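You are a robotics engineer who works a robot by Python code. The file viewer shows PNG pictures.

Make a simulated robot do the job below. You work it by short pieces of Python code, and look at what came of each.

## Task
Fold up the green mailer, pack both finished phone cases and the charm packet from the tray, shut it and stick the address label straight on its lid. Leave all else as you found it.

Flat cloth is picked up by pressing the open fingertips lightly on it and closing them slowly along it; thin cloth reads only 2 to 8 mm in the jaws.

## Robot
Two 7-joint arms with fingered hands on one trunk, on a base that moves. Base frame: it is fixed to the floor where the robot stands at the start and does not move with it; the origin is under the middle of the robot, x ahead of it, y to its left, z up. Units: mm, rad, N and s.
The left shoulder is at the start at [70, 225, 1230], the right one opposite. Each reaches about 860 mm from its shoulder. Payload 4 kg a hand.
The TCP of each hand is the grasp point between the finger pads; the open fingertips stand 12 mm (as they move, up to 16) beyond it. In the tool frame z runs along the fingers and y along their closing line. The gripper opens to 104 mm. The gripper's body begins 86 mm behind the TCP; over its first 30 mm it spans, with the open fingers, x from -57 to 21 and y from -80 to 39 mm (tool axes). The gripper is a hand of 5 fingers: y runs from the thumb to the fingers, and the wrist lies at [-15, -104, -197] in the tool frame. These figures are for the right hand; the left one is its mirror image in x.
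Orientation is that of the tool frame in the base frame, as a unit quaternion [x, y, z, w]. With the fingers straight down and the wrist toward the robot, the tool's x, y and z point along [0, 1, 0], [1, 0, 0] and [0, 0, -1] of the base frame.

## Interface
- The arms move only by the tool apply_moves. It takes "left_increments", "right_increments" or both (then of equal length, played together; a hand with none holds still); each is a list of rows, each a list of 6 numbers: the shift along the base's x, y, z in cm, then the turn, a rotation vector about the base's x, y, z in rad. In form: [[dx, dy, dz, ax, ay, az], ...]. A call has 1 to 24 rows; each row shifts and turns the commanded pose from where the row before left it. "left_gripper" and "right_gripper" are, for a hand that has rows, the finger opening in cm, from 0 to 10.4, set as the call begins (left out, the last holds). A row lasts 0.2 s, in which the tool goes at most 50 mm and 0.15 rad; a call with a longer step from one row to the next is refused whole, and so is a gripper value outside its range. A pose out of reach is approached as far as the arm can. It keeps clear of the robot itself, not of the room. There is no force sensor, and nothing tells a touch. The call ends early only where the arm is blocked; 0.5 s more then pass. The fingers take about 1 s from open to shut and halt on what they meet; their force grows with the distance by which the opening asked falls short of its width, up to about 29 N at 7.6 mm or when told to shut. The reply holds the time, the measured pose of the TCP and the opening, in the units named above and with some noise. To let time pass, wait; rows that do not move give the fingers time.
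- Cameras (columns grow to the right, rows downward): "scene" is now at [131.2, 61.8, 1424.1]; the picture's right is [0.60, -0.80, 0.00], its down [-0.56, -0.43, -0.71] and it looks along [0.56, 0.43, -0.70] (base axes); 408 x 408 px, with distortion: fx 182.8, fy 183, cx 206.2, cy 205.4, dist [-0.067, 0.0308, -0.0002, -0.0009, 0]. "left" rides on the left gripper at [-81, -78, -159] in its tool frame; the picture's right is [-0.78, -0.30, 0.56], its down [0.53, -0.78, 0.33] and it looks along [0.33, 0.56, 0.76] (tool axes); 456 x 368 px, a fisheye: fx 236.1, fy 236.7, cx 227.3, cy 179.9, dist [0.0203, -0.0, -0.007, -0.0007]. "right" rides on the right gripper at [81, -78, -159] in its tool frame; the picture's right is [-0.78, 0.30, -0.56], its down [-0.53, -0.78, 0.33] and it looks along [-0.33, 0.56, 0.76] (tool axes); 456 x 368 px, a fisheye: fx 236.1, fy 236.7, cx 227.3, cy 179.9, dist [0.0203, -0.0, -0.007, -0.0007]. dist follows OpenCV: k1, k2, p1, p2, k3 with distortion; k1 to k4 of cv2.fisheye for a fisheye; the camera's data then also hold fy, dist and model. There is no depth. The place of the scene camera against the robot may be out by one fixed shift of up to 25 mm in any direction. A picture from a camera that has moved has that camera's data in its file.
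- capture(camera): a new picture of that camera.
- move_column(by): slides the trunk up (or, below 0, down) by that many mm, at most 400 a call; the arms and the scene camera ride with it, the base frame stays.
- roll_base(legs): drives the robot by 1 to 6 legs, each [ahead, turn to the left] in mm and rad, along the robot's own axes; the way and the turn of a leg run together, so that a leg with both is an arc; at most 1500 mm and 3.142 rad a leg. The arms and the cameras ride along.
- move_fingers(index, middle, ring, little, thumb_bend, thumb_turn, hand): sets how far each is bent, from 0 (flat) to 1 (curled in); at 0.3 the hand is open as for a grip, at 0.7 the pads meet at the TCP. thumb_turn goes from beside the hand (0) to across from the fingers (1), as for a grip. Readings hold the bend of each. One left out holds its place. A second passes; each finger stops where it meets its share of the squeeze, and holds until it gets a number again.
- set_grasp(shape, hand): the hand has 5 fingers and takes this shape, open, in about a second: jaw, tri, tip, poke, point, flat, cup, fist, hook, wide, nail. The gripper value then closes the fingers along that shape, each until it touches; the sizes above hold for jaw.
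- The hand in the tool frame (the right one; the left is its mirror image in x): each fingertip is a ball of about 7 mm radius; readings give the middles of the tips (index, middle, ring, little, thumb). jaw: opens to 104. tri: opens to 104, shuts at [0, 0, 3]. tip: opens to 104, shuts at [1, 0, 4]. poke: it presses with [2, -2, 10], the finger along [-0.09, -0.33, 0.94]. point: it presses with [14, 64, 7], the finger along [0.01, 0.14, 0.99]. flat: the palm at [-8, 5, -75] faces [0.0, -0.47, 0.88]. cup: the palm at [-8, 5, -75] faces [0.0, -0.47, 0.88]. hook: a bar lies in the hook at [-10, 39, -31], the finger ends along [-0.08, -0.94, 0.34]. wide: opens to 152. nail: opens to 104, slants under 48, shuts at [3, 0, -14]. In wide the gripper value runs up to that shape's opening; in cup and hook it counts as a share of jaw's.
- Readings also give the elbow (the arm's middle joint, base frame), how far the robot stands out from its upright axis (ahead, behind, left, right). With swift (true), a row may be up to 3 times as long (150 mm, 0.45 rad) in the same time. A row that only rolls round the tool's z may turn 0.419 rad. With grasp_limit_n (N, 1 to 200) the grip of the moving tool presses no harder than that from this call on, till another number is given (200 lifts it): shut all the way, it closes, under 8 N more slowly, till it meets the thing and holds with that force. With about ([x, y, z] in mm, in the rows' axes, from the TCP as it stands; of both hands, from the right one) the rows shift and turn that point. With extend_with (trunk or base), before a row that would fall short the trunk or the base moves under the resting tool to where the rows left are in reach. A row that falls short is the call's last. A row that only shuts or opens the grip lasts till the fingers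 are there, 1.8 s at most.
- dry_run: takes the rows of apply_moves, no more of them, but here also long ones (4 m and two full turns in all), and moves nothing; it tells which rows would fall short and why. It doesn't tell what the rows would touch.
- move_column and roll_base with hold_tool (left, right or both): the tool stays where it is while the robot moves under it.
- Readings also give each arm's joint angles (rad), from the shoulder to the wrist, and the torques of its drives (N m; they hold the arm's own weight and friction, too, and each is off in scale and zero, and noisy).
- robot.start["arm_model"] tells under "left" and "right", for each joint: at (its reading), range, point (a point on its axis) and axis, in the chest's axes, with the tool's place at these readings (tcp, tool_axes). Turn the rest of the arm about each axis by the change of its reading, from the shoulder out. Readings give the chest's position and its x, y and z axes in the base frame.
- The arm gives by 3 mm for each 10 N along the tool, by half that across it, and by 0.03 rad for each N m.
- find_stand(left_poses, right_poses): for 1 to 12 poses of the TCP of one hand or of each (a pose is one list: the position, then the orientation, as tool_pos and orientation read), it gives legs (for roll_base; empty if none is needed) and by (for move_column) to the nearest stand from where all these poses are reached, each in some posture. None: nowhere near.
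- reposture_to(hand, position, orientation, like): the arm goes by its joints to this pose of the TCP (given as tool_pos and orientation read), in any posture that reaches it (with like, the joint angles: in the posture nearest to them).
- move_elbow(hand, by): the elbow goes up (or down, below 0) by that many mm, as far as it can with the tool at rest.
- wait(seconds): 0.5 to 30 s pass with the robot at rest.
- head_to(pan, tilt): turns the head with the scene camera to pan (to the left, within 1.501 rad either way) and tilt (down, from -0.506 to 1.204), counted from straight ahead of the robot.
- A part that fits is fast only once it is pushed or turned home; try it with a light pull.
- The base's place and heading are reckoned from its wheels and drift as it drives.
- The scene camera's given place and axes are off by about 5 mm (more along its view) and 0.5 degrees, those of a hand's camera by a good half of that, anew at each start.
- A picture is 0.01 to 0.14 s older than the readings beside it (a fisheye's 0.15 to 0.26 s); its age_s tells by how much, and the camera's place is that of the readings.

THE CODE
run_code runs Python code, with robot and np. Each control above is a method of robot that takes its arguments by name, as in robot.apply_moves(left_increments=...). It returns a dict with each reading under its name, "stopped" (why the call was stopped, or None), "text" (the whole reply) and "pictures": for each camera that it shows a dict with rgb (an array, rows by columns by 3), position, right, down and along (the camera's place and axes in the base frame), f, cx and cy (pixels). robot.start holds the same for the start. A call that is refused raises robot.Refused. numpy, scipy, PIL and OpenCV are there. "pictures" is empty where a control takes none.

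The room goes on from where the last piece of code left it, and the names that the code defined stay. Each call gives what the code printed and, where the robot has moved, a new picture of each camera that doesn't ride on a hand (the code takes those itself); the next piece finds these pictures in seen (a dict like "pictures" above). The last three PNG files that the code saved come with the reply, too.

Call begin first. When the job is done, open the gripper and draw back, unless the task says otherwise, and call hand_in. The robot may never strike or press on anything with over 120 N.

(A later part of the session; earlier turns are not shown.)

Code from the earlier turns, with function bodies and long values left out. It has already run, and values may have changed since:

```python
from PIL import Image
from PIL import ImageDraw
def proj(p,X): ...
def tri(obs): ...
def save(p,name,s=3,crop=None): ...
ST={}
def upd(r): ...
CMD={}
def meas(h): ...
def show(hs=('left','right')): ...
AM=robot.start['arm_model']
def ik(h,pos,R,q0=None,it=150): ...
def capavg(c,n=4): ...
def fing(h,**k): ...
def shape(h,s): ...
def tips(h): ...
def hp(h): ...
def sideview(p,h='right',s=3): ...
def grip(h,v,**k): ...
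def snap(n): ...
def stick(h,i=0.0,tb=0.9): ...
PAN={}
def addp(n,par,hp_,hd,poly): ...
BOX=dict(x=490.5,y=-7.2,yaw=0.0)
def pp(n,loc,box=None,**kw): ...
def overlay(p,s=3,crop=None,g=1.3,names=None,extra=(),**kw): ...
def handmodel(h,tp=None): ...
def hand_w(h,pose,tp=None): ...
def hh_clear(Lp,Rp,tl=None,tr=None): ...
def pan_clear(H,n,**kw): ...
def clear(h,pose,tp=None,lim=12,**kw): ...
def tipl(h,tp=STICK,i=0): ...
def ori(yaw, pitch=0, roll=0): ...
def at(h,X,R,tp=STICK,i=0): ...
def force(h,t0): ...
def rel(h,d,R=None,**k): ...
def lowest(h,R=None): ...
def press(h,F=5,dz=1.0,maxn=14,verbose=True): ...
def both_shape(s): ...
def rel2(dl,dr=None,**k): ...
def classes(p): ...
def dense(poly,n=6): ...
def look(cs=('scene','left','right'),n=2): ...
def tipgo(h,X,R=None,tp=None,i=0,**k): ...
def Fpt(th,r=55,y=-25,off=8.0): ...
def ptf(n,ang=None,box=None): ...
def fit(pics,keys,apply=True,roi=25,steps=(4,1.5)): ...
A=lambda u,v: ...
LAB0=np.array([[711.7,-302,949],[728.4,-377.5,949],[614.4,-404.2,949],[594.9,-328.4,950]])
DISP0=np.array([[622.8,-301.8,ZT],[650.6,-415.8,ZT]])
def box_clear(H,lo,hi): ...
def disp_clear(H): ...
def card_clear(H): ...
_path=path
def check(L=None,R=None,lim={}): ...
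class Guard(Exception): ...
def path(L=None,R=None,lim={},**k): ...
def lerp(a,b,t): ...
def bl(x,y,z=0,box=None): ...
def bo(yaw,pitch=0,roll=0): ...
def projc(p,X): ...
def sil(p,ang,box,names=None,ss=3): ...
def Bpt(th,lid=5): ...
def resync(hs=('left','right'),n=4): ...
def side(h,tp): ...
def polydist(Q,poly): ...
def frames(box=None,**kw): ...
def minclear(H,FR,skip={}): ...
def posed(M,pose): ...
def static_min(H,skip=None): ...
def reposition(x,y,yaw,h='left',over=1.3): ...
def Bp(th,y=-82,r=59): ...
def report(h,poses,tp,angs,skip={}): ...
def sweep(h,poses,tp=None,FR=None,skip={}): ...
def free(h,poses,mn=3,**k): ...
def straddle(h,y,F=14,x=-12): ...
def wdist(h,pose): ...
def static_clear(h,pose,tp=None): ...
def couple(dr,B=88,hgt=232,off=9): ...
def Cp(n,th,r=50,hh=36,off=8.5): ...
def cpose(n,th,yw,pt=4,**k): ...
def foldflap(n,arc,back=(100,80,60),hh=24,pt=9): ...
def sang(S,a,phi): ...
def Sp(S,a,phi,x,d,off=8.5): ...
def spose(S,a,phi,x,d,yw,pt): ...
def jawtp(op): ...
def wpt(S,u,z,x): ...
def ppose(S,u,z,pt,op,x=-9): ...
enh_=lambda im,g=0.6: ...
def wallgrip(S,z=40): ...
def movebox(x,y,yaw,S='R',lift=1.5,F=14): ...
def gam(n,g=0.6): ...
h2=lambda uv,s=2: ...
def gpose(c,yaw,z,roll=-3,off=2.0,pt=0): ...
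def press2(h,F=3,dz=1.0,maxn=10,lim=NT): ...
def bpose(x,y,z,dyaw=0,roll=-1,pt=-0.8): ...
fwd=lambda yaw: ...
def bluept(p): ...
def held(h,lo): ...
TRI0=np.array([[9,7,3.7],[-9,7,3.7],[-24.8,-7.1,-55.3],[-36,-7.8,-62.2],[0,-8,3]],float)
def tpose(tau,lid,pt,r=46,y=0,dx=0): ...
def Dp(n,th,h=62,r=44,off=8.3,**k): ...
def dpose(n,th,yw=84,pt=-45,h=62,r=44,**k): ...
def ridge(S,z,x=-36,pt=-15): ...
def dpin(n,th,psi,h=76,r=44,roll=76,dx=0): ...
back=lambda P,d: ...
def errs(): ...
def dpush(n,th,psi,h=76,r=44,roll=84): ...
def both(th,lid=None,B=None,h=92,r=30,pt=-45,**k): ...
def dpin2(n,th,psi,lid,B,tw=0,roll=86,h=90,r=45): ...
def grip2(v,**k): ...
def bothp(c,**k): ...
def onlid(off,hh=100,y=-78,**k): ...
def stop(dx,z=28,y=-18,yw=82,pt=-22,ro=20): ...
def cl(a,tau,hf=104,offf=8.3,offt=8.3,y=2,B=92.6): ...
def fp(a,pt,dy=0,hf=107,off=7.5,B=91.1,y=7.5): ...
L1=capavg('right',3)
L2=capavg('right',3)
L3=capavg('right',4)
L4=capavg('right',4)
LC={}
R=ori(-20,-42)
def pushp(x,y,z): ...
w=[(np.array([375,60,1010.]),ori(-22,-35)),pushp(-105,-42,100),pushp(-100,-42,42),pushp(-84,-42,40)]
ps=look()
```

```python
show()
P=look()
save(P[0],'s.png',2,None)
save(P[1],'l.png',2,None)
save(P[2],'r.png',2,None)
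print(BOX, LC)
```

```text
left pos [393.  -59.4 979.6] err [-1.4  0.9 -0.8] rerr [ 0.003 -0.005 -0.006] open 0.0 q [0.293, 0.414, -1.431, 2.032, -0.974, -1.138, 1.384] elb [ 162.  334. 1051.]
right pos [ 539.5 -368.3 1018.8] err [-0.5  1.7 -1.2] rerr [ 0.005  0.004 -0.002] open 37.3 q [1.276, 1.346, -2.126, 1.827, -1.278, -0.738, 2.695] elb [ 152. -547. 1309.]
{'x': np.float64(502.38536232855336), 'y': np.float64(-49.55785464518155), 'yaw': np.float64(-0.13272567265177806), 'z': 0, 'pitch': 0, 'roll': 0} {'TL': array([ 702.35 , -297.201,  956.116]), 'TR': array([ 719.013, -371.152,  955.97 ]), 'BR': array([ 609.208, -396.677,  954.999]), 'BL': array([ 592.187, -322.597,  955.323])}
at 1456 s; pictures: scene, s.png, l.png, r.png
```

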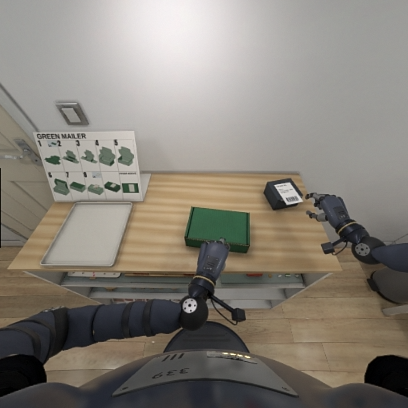

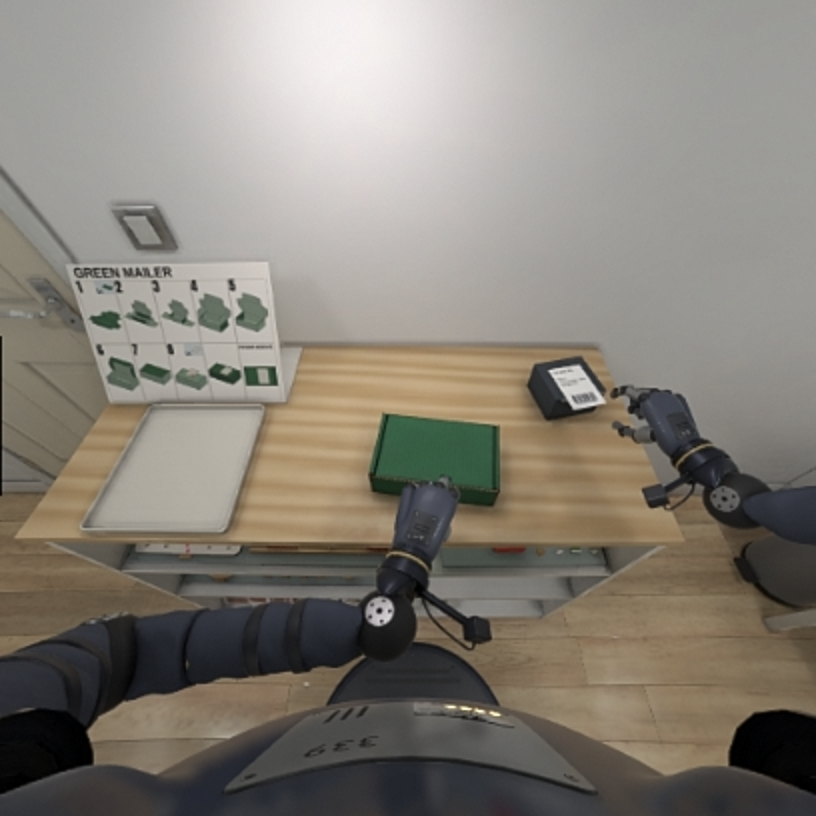

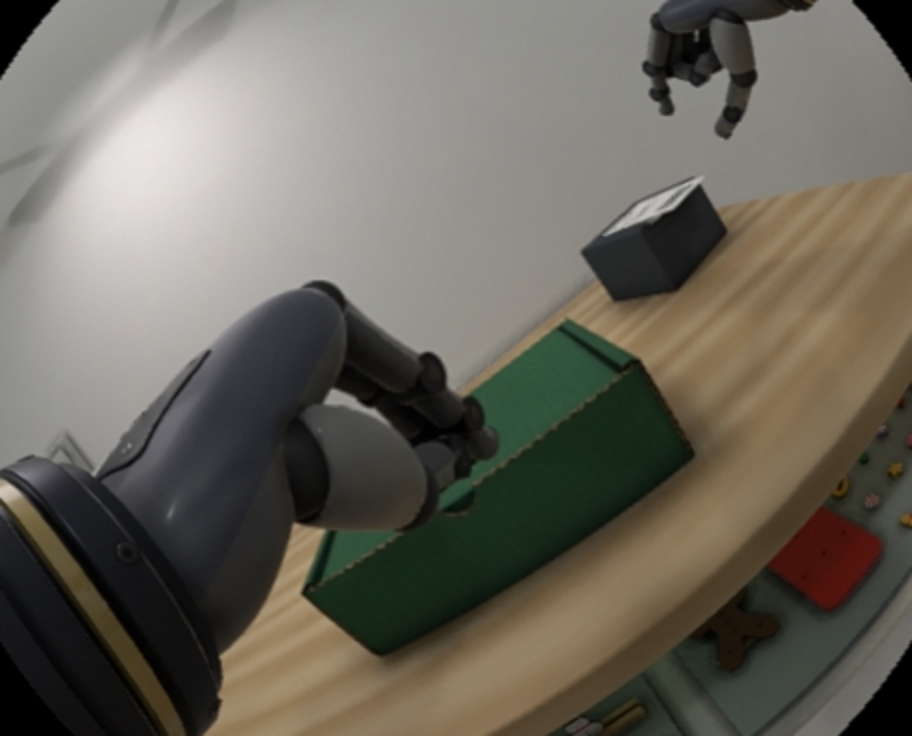

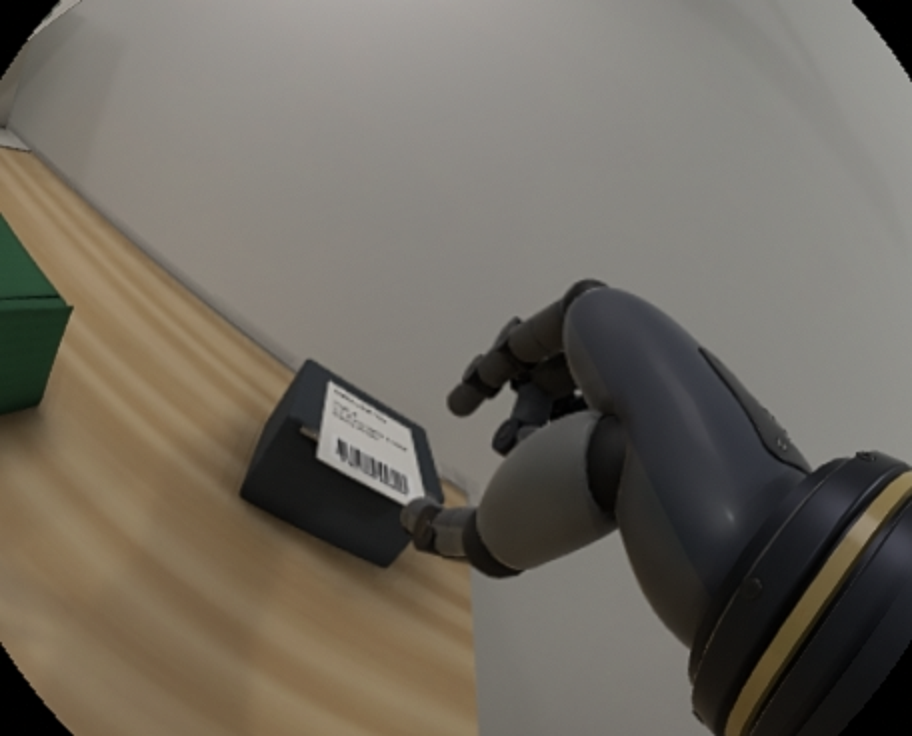

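```python
resync()
Lv=(np.array([500,-90,1050.]),ori(-45,-42))
print(wdist('left',Lv), ik('left',*Lv)[:3])
free('left',[(CMD['left'][0]+[-5,0,40],None),Lv])
shape('right','jaw'); robot.wait(seconds=0.7); shape('right','tri'); robot.wait(seconds=0.7)
grip('right',3.0); upd(robot.wait(seconds=0.7))
print(np.array(ST['right_fingertips']).round(1), ST['right_opening'])
NE=(LC['BL']+LC['BR'])/2; print(NE)
RP=ori(13,-63)
for d in (-70,-30,0,10):
    ps=(NE+np.r_[fwd(13)*d,0],RP)
    print(d,static_clear('right',ps),ik('right',*ps)[0].round(2),ik('right',*ps)[1])
show()
```

```text
resync right [-1.3  2.6 -1.2]
395.7138025252109 (array([ 0.616,  0.478, -1.211,  1.938, -0.229, -0.558,  0.991]), np.float64(8.246357368955878e-06), 3.8068706265681275e-08)
[[  9.3  22.1   3.8]
 [-10.5  21.3   3.1]
 [-24.9  -6.6 -54.5]
 [-36.1  -8.  -61.7]
 [  0.5 -23.3   3. ]] 29.4
[ 600.698 -359.637  955.161]
-70 {'disp': np.float64(53.42686860111072), 'card': np.float64(661.6576678067598), 'tray': np.float64(638.7977182912423), 'table': np.float64(33.4409256052828), 'wall': np.float64(304.0327226815149), 'near': np.float64(271.5904348917333), 'far': np.float64(124.40956510826669)} [ 0.51  1.11 -1.5   1.42 -1.71 -1.12  2.94] 0.047148855943264005
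-30 {'disp': np.float64(19.330815282376125), 'card': np.float64(645.9147137906562), 'tray': np.float64(628.7963684005932), 'table': np.float64(25.23236209431343), 'wall': np.float64(265.0579200901054), 'near': np.float64(288.1494756162915), 'far': np.float64(107.85052438370849)} [ 0.6   1.04 -1.53  1.33 -1.69 -1.06  2.96] 0.05180364689890461
0 {'disp': np.float64(6.777144554424764), 'card': np.float64(635.05166314771), 'tray': np.float64(622.0632760387793), 'table': np.float64(25.23236209431343), 'wall': np.float64(235.82681814654836), 'near': np.float64(302.1758849622065), 'far': np.float64(93.82411503779349)} [ 0.66  0.97 -1.54  1.25 -1.69 -1.02  2.98] 0.28691096481143746
10 {'disp': np.float64(3.961511351594595), 'card': np.float64(631.6187968761114), 'tray': np.float64(619.8189837625317), 'table': np.float64(25.23236209431343), 'wall': np.float64(226.08311749869597), 'near': np.float64(307.13706154382794), 'far': np.float64(88.86293845617206)} [ 0.68  0.95 -1.55  1.22 -1.68 -1.02  2.98] 0.6431957223285182
left pos [ 500.8  -90.7 1050.6] err [ 0.8 -0.7  0.6] rerr [ 0.    -0.002 -0.001] open 0.0 q [0.752, 0.515, -1.363, 1.937, -0.333, -0.59, 1.213] elb [ 276.  365. 1132.]
right pos [ 538.5 -366.9 1018.8] err [-0.2  0.4  0. ] rerr [ 0. -0.  0.] open 29.4 q [1.274, 1.347, -2.126, 1.831, -1.276, -0.738, 2.691] elb [ 152. -546. 1310.]
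at 1470 s; pictures: scene
```

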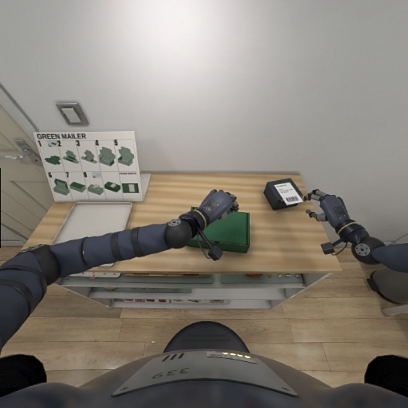

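```python
print(np.array(AM['right']['range']).round(2))
pre=(NE+np.r_[fwd(13)*-45,0],RP)
gr=(NE+np.r_[fwd(13)*10,0],RP)
_path(R=[(pre[0]+[0,0,40],RP),pre,gr],dry=True)
for q0 in ([0.3,0.5,-0.5,1.4,-1.5,-1,1.5],[0.3,0.3,0.5,1.4,0,0.5,0],[0.3,0.5,-1,1.4,1.5,1,-1]):
    q,e,ea,pts=ik('right',*gr,q0=q0); print(q.round(2),round(e,1),pts[3].round())
```

```text
[[-1.15  2.97]
 [-0.4   2.57]
 [-2.57  2.57]
 [ 0.03  2.51]
 [-2.86  2.86]
 [-2.01  2.01]
 [-3.    3.  ]]
every row is in reach
right fingertips at the last pose, as now bent (base frame): [[746.0, 201.0, 973.0], [753.0, 184.0, 973.0], [701.0, 142.0, 974.0], [699.0, 129.0, 976.0], [730.0, 183.0, 933.0]]
[ 0.68  0.95 -1.55  1.22 -1.68 -1.02  2.98] 0.6 [ 201. -486. 1184.]
[ 0.07  0.54 -0.16  1.22  0.05  0.56  0.51] 0.0 [ 108. -397. 1063.]
[ 0.33  0.88 -0.93  1.22  1.07  0.79 -0.05] 0.0 [ 153. -472. 1138.]
at 1473 s; pictures: scene
```

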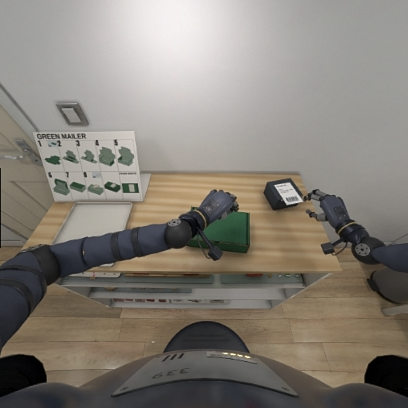

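```python
way=[gr,(gr[0]+[-40,0,60],RP),(bl(-45,-20,140),bo(0,-63)),(bl(-45,-20,115),bo(0,-63)),(bl(-45,-20,95),bo(0,-78)),(bl(-45,-20,85),bo(0,-86)),(bl(-100,-20,85),bo(0,-86))]
for q0 in (ST['right_joint angles'],[0.33,0.88,-0.93,1.22,1.07,0.79,-0.05]):
    q=q0
    for ps in way:
        q,e,ea,pts=ik('right',*ps,q0=q); print(q.round(2),round(e,1),round(ea,3),pts[3].round(),round(wdist('right',ps)))
    print()
print({n:(PAN[n]['poly'] if n=='lid' else None) for n in ('lid',)})
print(pp('lid',PAN['lid']['poly']).round(1))
print(ST['trunk travel left (down, up)'],ST['stands out'])
```

```text
[ 0.68  0.95 -1.55  1.22 -1.68 -1.02  2.98] 0.6 0.017 [ 201. -486. 1184.] 547
[ 0.57  1.17 -1.38  1.57 -1.64 -0.94  2.85] 0.0 0.0 [ 152. -524. 1222.] 481
[-0.    0.33 -1.04  1.9  -1.58 -1.2   1.6 ] 0.0 0.0 [  79. -319. 1027.] 406
[-0.01  0.32 -1.03  1.81 -1.62 -1.2   1.68] 0.0 0.0 [  76. -316. 1026.] 426
[ 0.08  0.29 -1.14  1.51 -1.89 -1.4   1.99] 0.0 0.0 [ 103. -307. 1026.] 494
[ 0.14  0.25 -1.2   1.31 -1.98 -1.55  2.11] 0.0 0.0 [ 122. -293. 1025.] 531
[ 0.04  0.27 -1.23  1.38 -2.06 -1.6   2.06] 0.0 0.0 [  90. -297. 1023.] 518

[ 0.32  0.87 -0.91  1.22  1.05  0.78 -0.04] 0.0 0.0 [ 151. -471. 1136.] 547
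[ 0.13  1.06 -0.75  1.57  1.23  0.71 -0.23] 0.0 0.0 [ 106. -509. 1174.] 481
[-0.13  0.24 -0.88  1.9   1.45  1.03 -1.53] 0.0 0.0 [  39. -292. 1022.] 406
[-0.13  0.23 -0.88  1.81  1.4   1.04 -1.44] 0.0 0.0 [  38. -290. 1022.] 426
[-0.08  0.2  -0.9   1.51  1.03  1.22 -1.07] 0.0 0.0 [  56. -278. 1019.] 494
[-0.06  0.13 -0.85  1.31  0.84  1.34 -0.9 ] 0.0 0.0 [  64. -257. 1016.] 531
[-0.18  0.14 -0.86  1.38  0.76  1.38 -0.92] 0.0 0.0 [  23. -259. 1019.] 518

{'lid': array([[ 137. , -101.3,    0. ],
       [ 271. , -101.3,    0. ],
       [ 271. ,  101.3,    0. ],
       [ 137. ,  101.3,    0. ]])}
[[ 556.8 -159.   950. ]
 [ 424.  -141.3  946.5]
 [ 450.8   59.5  946.5]
 [ 583.6   41.8  950. ]]
[-840.0, 100.0] [574.0, 270.0, 437.0, 612.0]
at 1473 s; pictures: none, as the robot has not moved
```

```python
path(R=[(np.array([520,-378,1015.]),ori(13,-55)),(pre[0]+[-15,-3,20],RP),pre],step=25)
upd(robot.wait(seconds=0.6)); show()
print(tips('right').round(1))
P=[capavg('scene',3),capavg('left',3),capavg('right',3)]
def mark(p,pts,name,s,crop,col=(255,0,0)):
    im=Image.fromarray(p['rgb']).crop(crop); im=im.resize((int(im.width*s),int(im.height*s)),Image.BICUBIC); d=ImageDraw.Draw(im,'RGBA')
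    for X in pts:
        u,v=((proj(p,X)-crop[:2]+.5)*s-.5)[0]; d.ellipse([u-3,v-3,u+3,v+3],outline=col+(255,))
    im.save(name)
pts=list(LC.values())+list(tips('right')[[0,1,4]])
for p in P: print(proj(p,np.array(pts)).round(0).tolist())
mark(P[2],pts,'r.png',4,(100,100,340,300)); mark(P[1],pts,'l.png',2,(0,0,456,368)); mark(P[0],pts,'s.png',6,(250,160,380,260))
```

```text
left pos [ 500.8  -90.7 1050.5] err [ 0.8 -0.7  0.5] rerr [ 0.001 -0.002 -0.002] open 0.0 q [0.752, 0.515, -1.363, 1.937, -0.333, -0.59, 1.213] elb [ 276.  365. 1132.]
right pos [ 556.1 -369.5  954.4] err [-0.8  0.3 -0.8] rerr [-0.001  0.    -0.002] open 29.4 q [0.951, 1.018, -2.103, 1.368, -1.449, -1.293, 2.953] elb [ 217. -501. 1228.]
[[ 567.1 -357.4  972.3]
 [ 570.5 -376.9  972. ]
 [ 511.4 -405.2  973.3]
 [ 507.  -417.7  975.4]
 [ 548.2 -370.8  932.3]]
[[274.0, 185.0], [289.0, 182.0], [303.0, 201.0], [286.0, 204.0], [298.0, 207.0], [303.0, 206.0], [299.0, 217.0]]
[[280.0, 182.0], [293.0, 162.0], [336.0, 145.0], [327.0, 166.0], [341.0, 143.0], [343.0, 138.0], [362.0, 155.0]]
[[165.0, 185.0], [208.0, 212.0], [239.0, 232.0], [178.0, 194.0], [222.0, 199.0], [240.0, 211.0], [214.0, 252.0]]
at 1481 s; pictures: scene, r.png, l.png, s.png
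```

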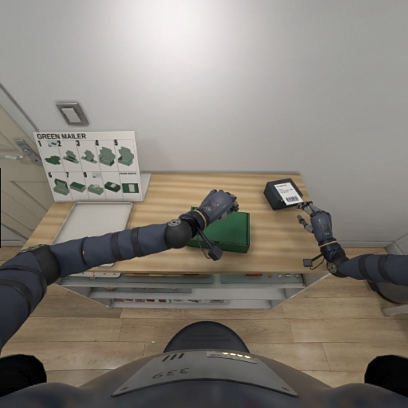

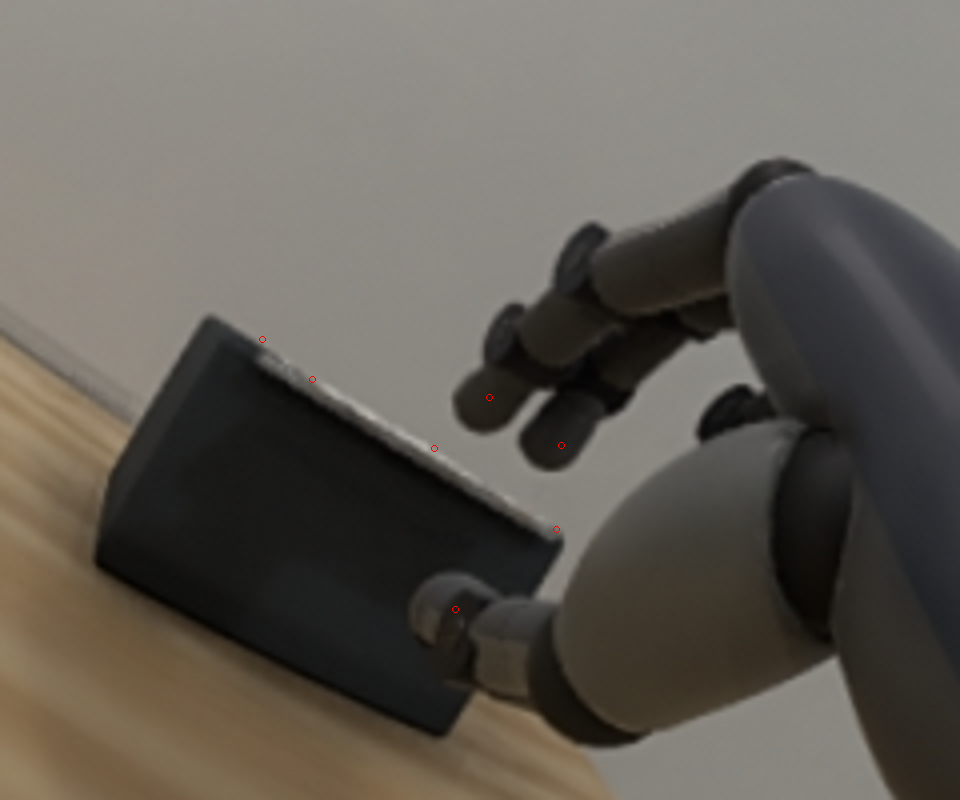

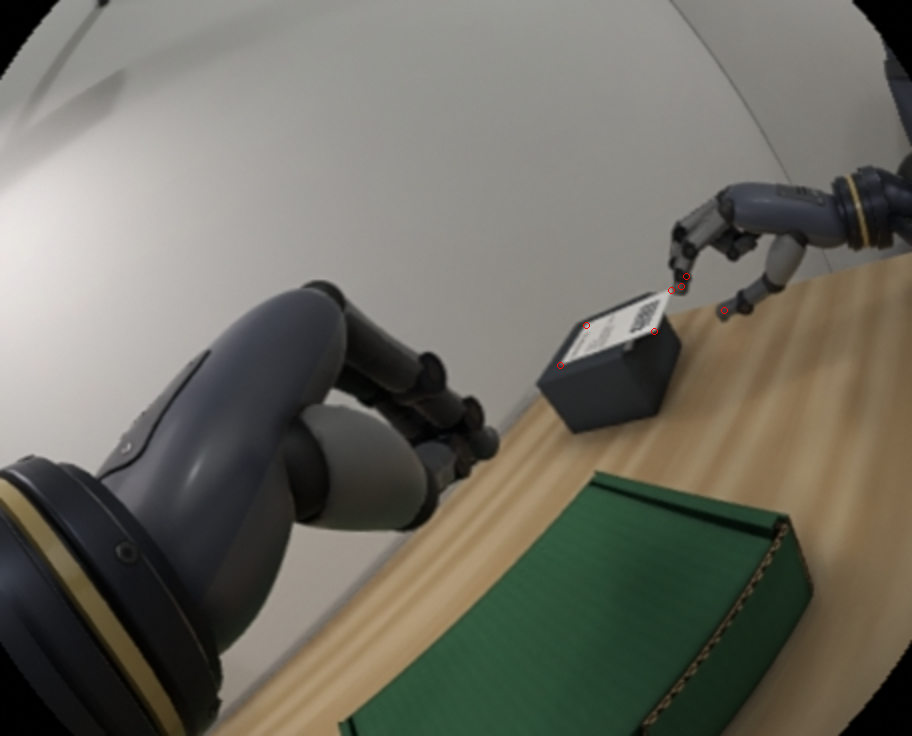

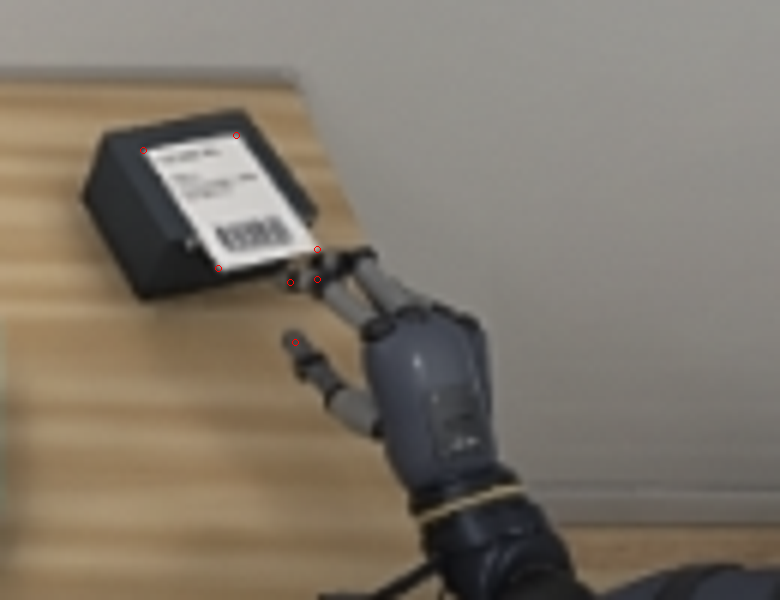

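```python
LD=dict(disp=0)
path(R=[(NE+np.r_[fwd(13)*-12,0.5],RP)],step=12,lim=LD); upd(robot.wait(seconds=0.5))
path(R=[(NE+np.r_[fwd(13)*8,0.5],RP)],step=7,lim=LD)
upd(robot.wait(seconds=0.6)); show()
print(tips('right').round(1))
P=[capavg('scene',3),capavg('left',3),capavg('right',3)]
pts=list(LC.values())+list(tips('right')[[0,1,4]])
mark(P[2],pts,'r.png',4,(100,100,340,300)); mark(P[1],pts,'l.png',6,(250,100,400,230)); mark(P[0],pts,'s.png',6,(250,160,380,260))
```

```text
left pos [ 500.8  -90.7 1050.5] err [ 0.8 -0.7  0.5] rerr [ 0.001 -0.002 -0.002] open 0.0 q [0.752, 0.515, -1.363, 1.937, -0.333, -0.59, 1.213] elb [ 276.  365. 1132.]
right pos [ 607.8 -358.6  956.5] err [-0.7 -0.8  0.8] rerr [-0.001  0.    -0.002] open 29.4 q [0.976, 0.92, -2.056, 1.236, -1.422, -1.206, 2.995] elb [ 244. -480. 1218.]
[[ 618.8 -346.6  974.4]
 [ 622.2 -366.1  974.1]
 [ 563.1 -394.4  975.4]
 [ 558.7 -406.9  977.5]
 [ 599.9 -359.9  934.4]]
at 1492 s; pictures: scene, r.png, l.png, s.png
```

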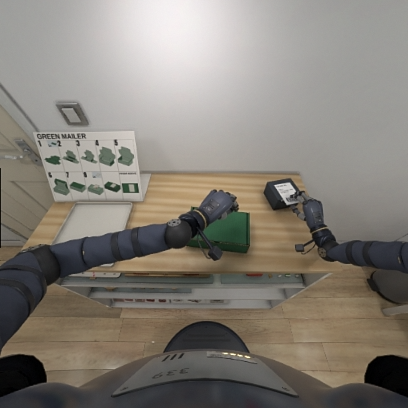

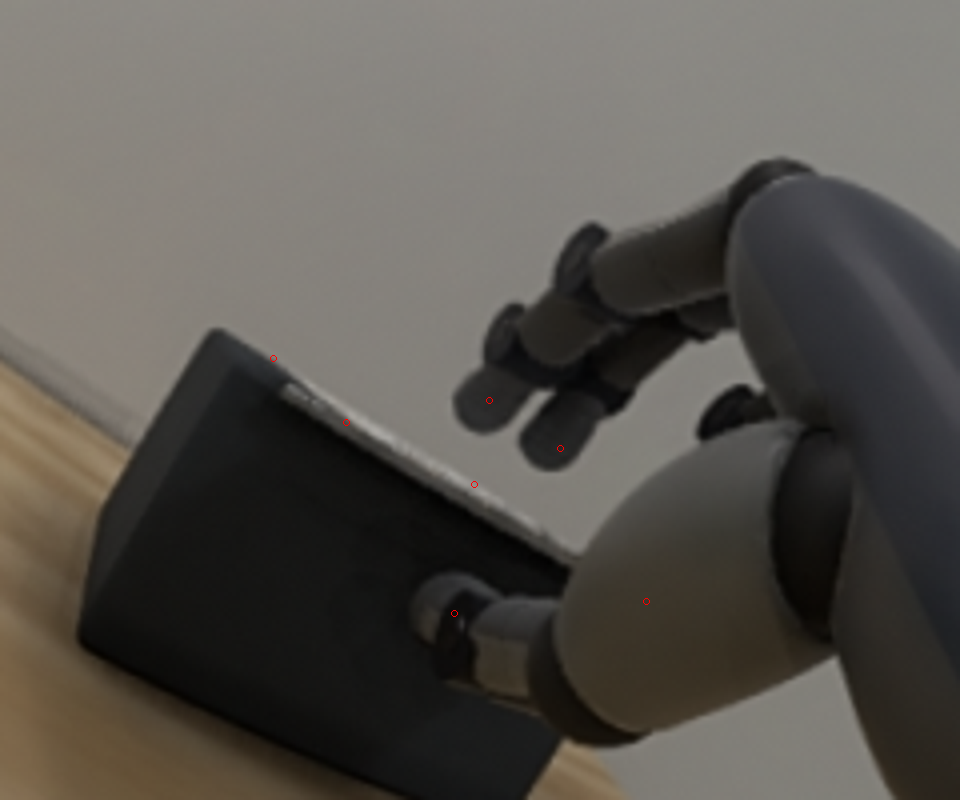

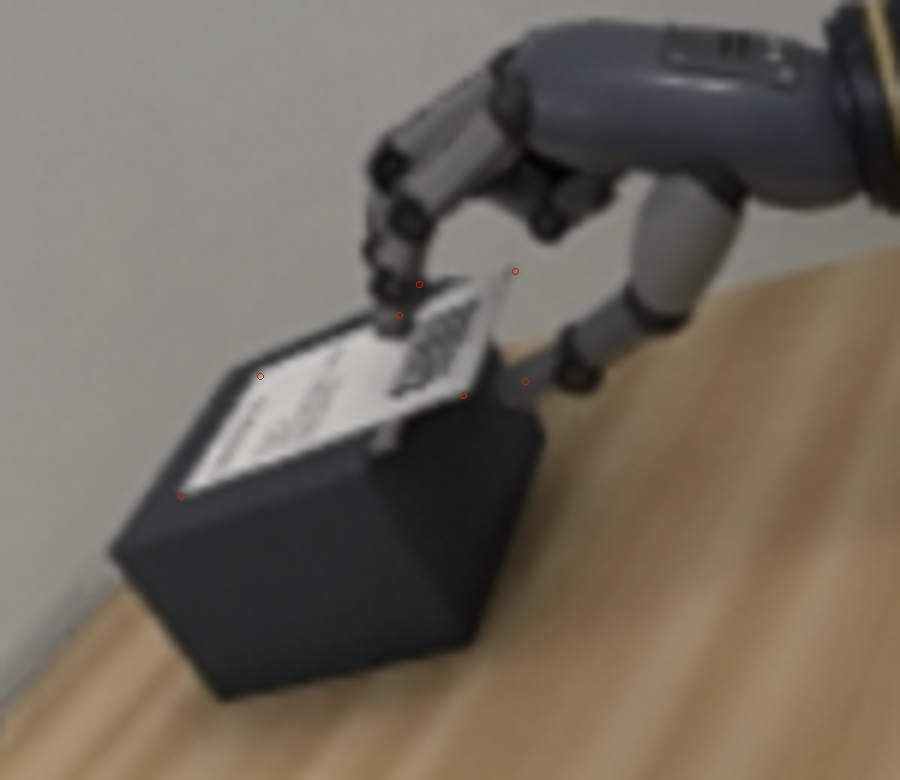

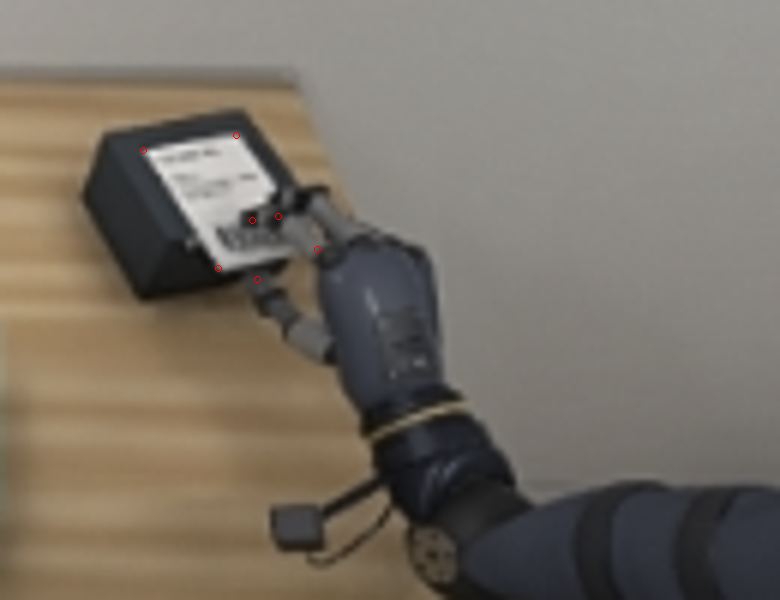

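```python
def T0(h,n=3): return np.mean([upd(robot.apply_moves(**{h+'_increments':[[0]*6]}))[h+'_joint torques'] for _ in range(n)],0)
t0=T0('right')
grip('right',1.0,grasp_limit_n=7); upd(robot.wait(seconds=0.5)); print(ST['right_opening'],tips('right').round(1),force('right',t0).round(1))
p1=capavg('right',2)
grip('right',0,grasp_limit_n=7); upd(robot.wait(seconds=0.8)); print(ST['right_opening'],tips('right').round(1),force('right',t0).round(1))
print(np.array(ST['right_fingertips']).round(1))
P=[capavg('scene',3),capavg('left',3),capavg('right',3)]
pts=list(LC.values())+list(tips('right')[[0,1,4]])
mark(P[2],pts,'r.png',4,(100,100,340,300)); mark(P[1],pts,'l.png',6,(250,100,400,230)); mark(P[0],pts,'s.png',6,(250,160,380,260))
```

```text
10.0 [[ 614.3 -348.4  964.8]
 [ 617.9 -365.7  966.2]
 [ 562.5 -393.9  975.4]
 [ 558.7 -406.9  977.5]
 [ 604.7 -359.9  943.7]] [-0.  -0.1  0.1]
1.9 [[ 612.9 -347.   961.2]
 [ 616.9 -365.2  960.6]
 [ 556.  -395.6  980.3]
 [ 553.8 -408.2  982.7]
 [ 607.4 -357.8  948.6]] [ 1.5 -0.8  2.8]
[[  9.7   7.4   3.2]
 [ -8.9   6.7   3.3]
 [-24.8  -5.7 -64.6]
 [-36.6  -5.8 -70.1]
 [  0.5  -7.4   2. ]]
at 1505 s; pictures: scene, r.png, l.png, s.png
```

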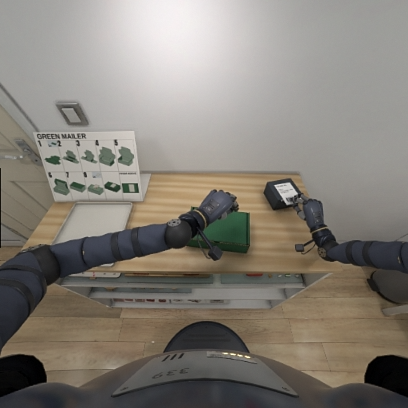

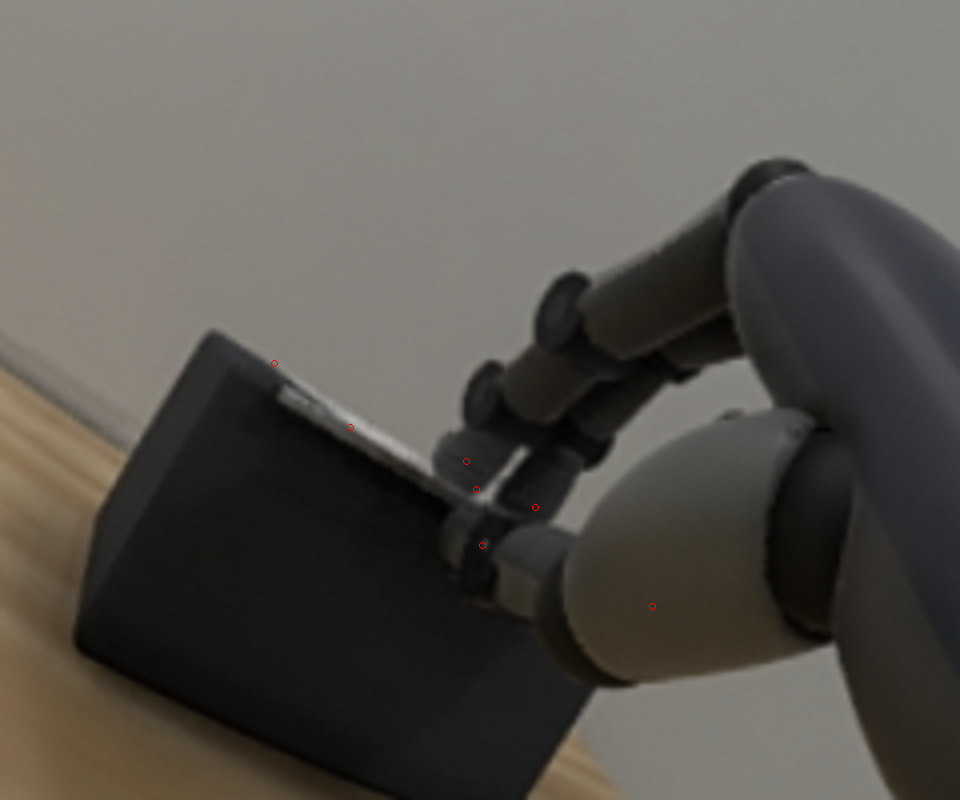

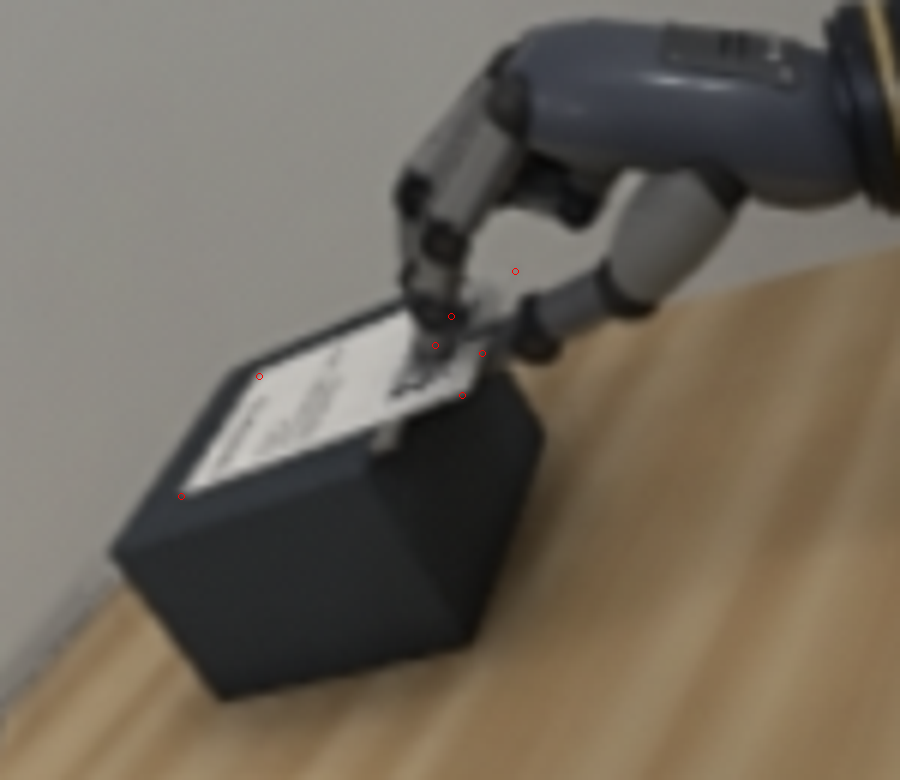

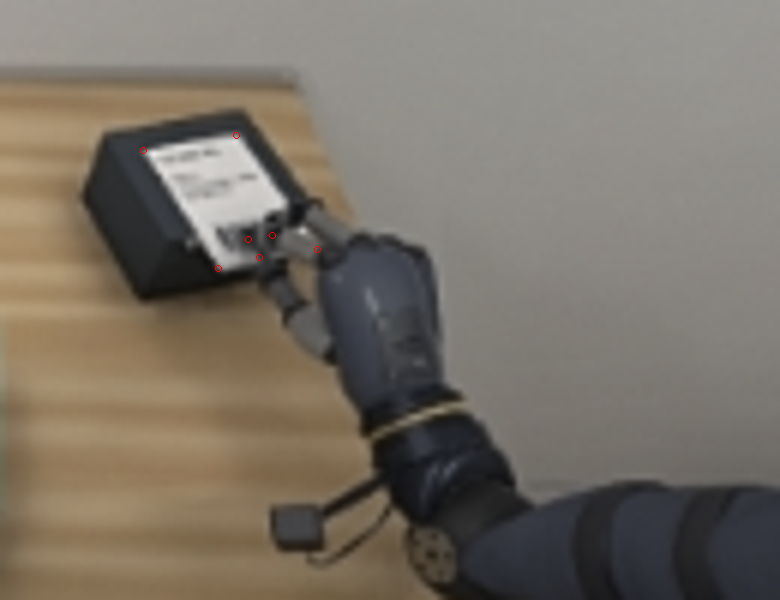

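```python
for i in range(4):
    rel('right',np.r_[fwd(13)*-1.0,2.0],lim=LD); upd(robot.apply_moves(right_increments=[[0]*6]))
    print(i,meas('right')[0].round(1),ST['right_opening'],force('right',t0).round(1))
def views(extra=()):
    global P
    upd(robot.wait(seconds=0.5))
    P=[capavg('scene',3),capavg('left',3),capavg('right',3)]
    pts=list(LC.values())+list(tips('right')[[0,1,4]])+list(extra)
    mark(P[2],pts,'r.png',4,(100,100,340,300)); mark(P[1],pts,'l.png',6,(250,100,400,230)); mark(P[0],pts,'s.png',6,(250,160,380,260))
views()
```

```text
Traceback (most recent call last):
  File "code199", line 2, in <module>
    rel('right',np.r_[fwd(13)*-1.0,2.0],lim=LD); upd(robot.apply_moves(right_increments=[[0]*6]))
    ~~~^^^^^^^^^^^^^^^^^^^^^^^^^^^^^^^^^^^^^^^^
  File "code22", line 8, in rel
    return path(**{h[0].upper():[(CMD[h][0]+np.array(d,float),R)]},**k)
  File "code47", line 34, in path
    if w: raise Guard(str(w))
          ^^^^^^^^^^^^^^^^^^^
Guard: {('right', 'disp'): (np.float64(-7.0), 0, 1, 1)}
at 1505 s; pictures: none, as the robot has not moved
```

```python
LD=dict(disp=-15)
def views(extra=()):
    global P
    upd(robot.wait(seconds=0.5))
    P=[capavg('scene',3),capavg('left',3),capavg('right',3)]
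    pts=list(LC.values())+list(tips('right')[[0,1,4]])+list(extra)
    mark(P[2],pts,'r.png',4,(100,100,340,300)); mark(P[1],pts,'l.png',6,(250,100,400,230)); mark(P[0],pts,'s.png',6,(250,160,380,260))
for i in range(4):
    rel('right',np.r_[fwd(13)*-1.0,2.0],lim=LD); upd(robot.apply_moves(right_increments=[[0]*6]))
    print(i,meas('right')[0].round(1),ST['right_opening'],force('right',t0).round(1))
views()
```

```text
0 [ 607.7 -358.8  958.4] 1.4 [-0.3  0.1  1.4]
1 [ 605.8 -357.5  960.1] 0.5 [ 0.5 -0.3  1.4]
2 [ 606.4 -358.   962.3] 0.4 [-0.2 -0.4  1.4]
3 [ 604.7 -358.6  963.5] 0.4 [0.9 0.  0.8]
at 1517 s; pictures: scene, r.png, l.png, s.png
```

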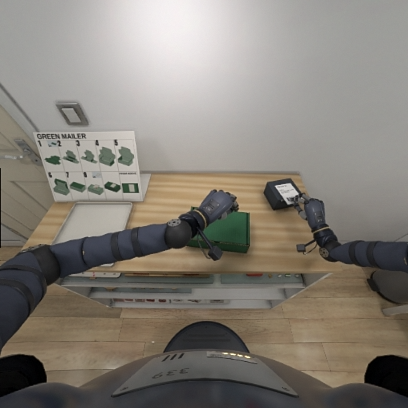

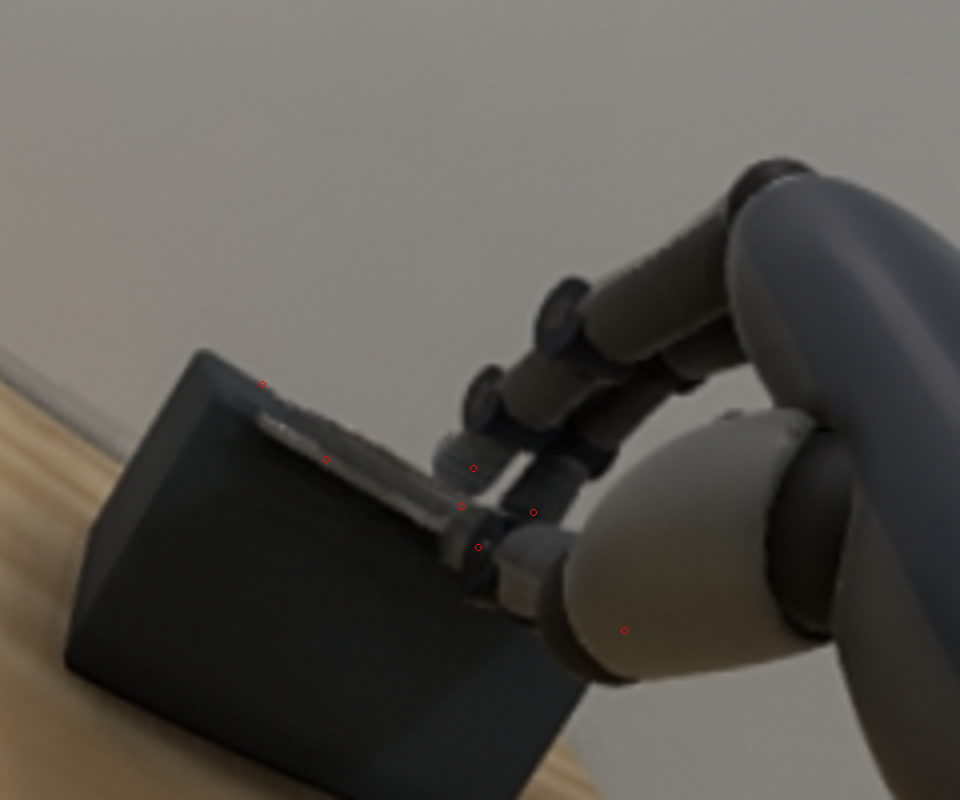

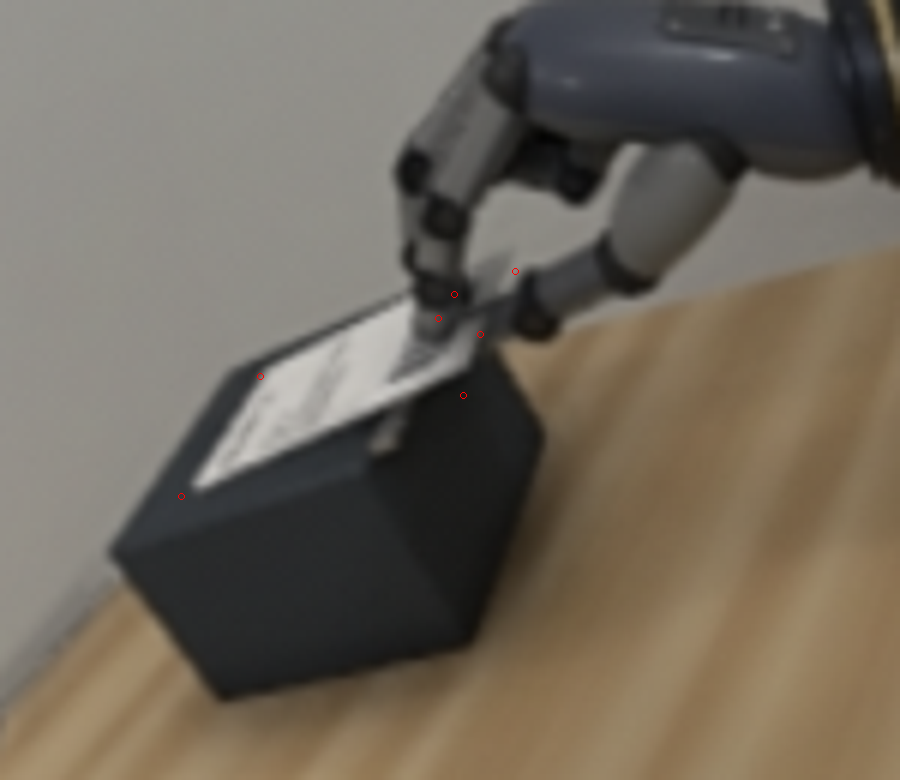

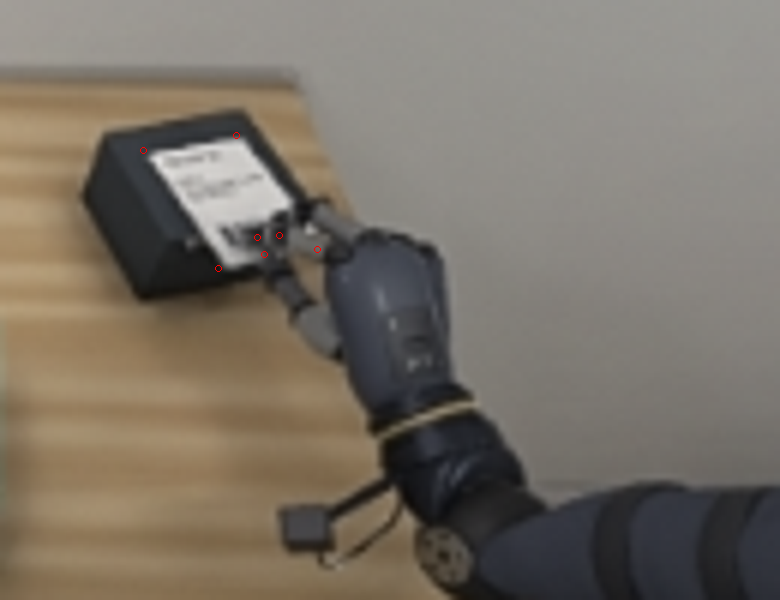

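```python
rel('right',[0,0,25],step=4,lim=LD); print(ST['right_opening'])
rel('right',np.r_[fwd(13)*2,25],step=5,lim=LD); print(ST['right_opening'])
rel('right',[0,0,25],step=6,lim=LD); print(ST['right_opening'])
upd(robot.wait(seconds=0.6)); show(); print(np.array(ST['right_fingertips']).round(1))
P=[capavg('scene',3),capavg('left',3),capavg('right',3)]
pts=list(tips('right')[[0,1,4]])
mark(P[2],pts,'r.png',4,(100,120,340,320)); mark(P[1],pts,'l.png',5,(230,60,410,230)); mark(P[0],pts,'s.png',6,(250,150,390,260))
```

```text
0.9
1.0
0.3
left pos [ 500.9  -90.9 1050.5] err [ 0.9 -0.9  0.5] rerr [ 0.001 -0.002 -0.002] open 0.0 q [0.75, 0.513, -1.363, 1.936, -0.335, -0.588, 1.215] elb [ 278.  367. 1133.]
right pos [ 606.1 -358.  1039.9] err [-0.5  0.3  1.2] rerr [-0.002  0.001 -0.001] open 0.3 q [1.145, 1.119, -2.039, 1.541, -1.414, -1.063, 2.876] elb [ 213. -517. 1273.]
[[  9.8   6.4   4.1]
 [ -8.7   5.4   2.8]
 [-24.7  -4.3 -65.7]
 [-36.8  -5.9 -70.6]
 [  0.5  -6.1   1. ]]
at 1530 s; pictures: scene, r.png, l.png, s.png
```

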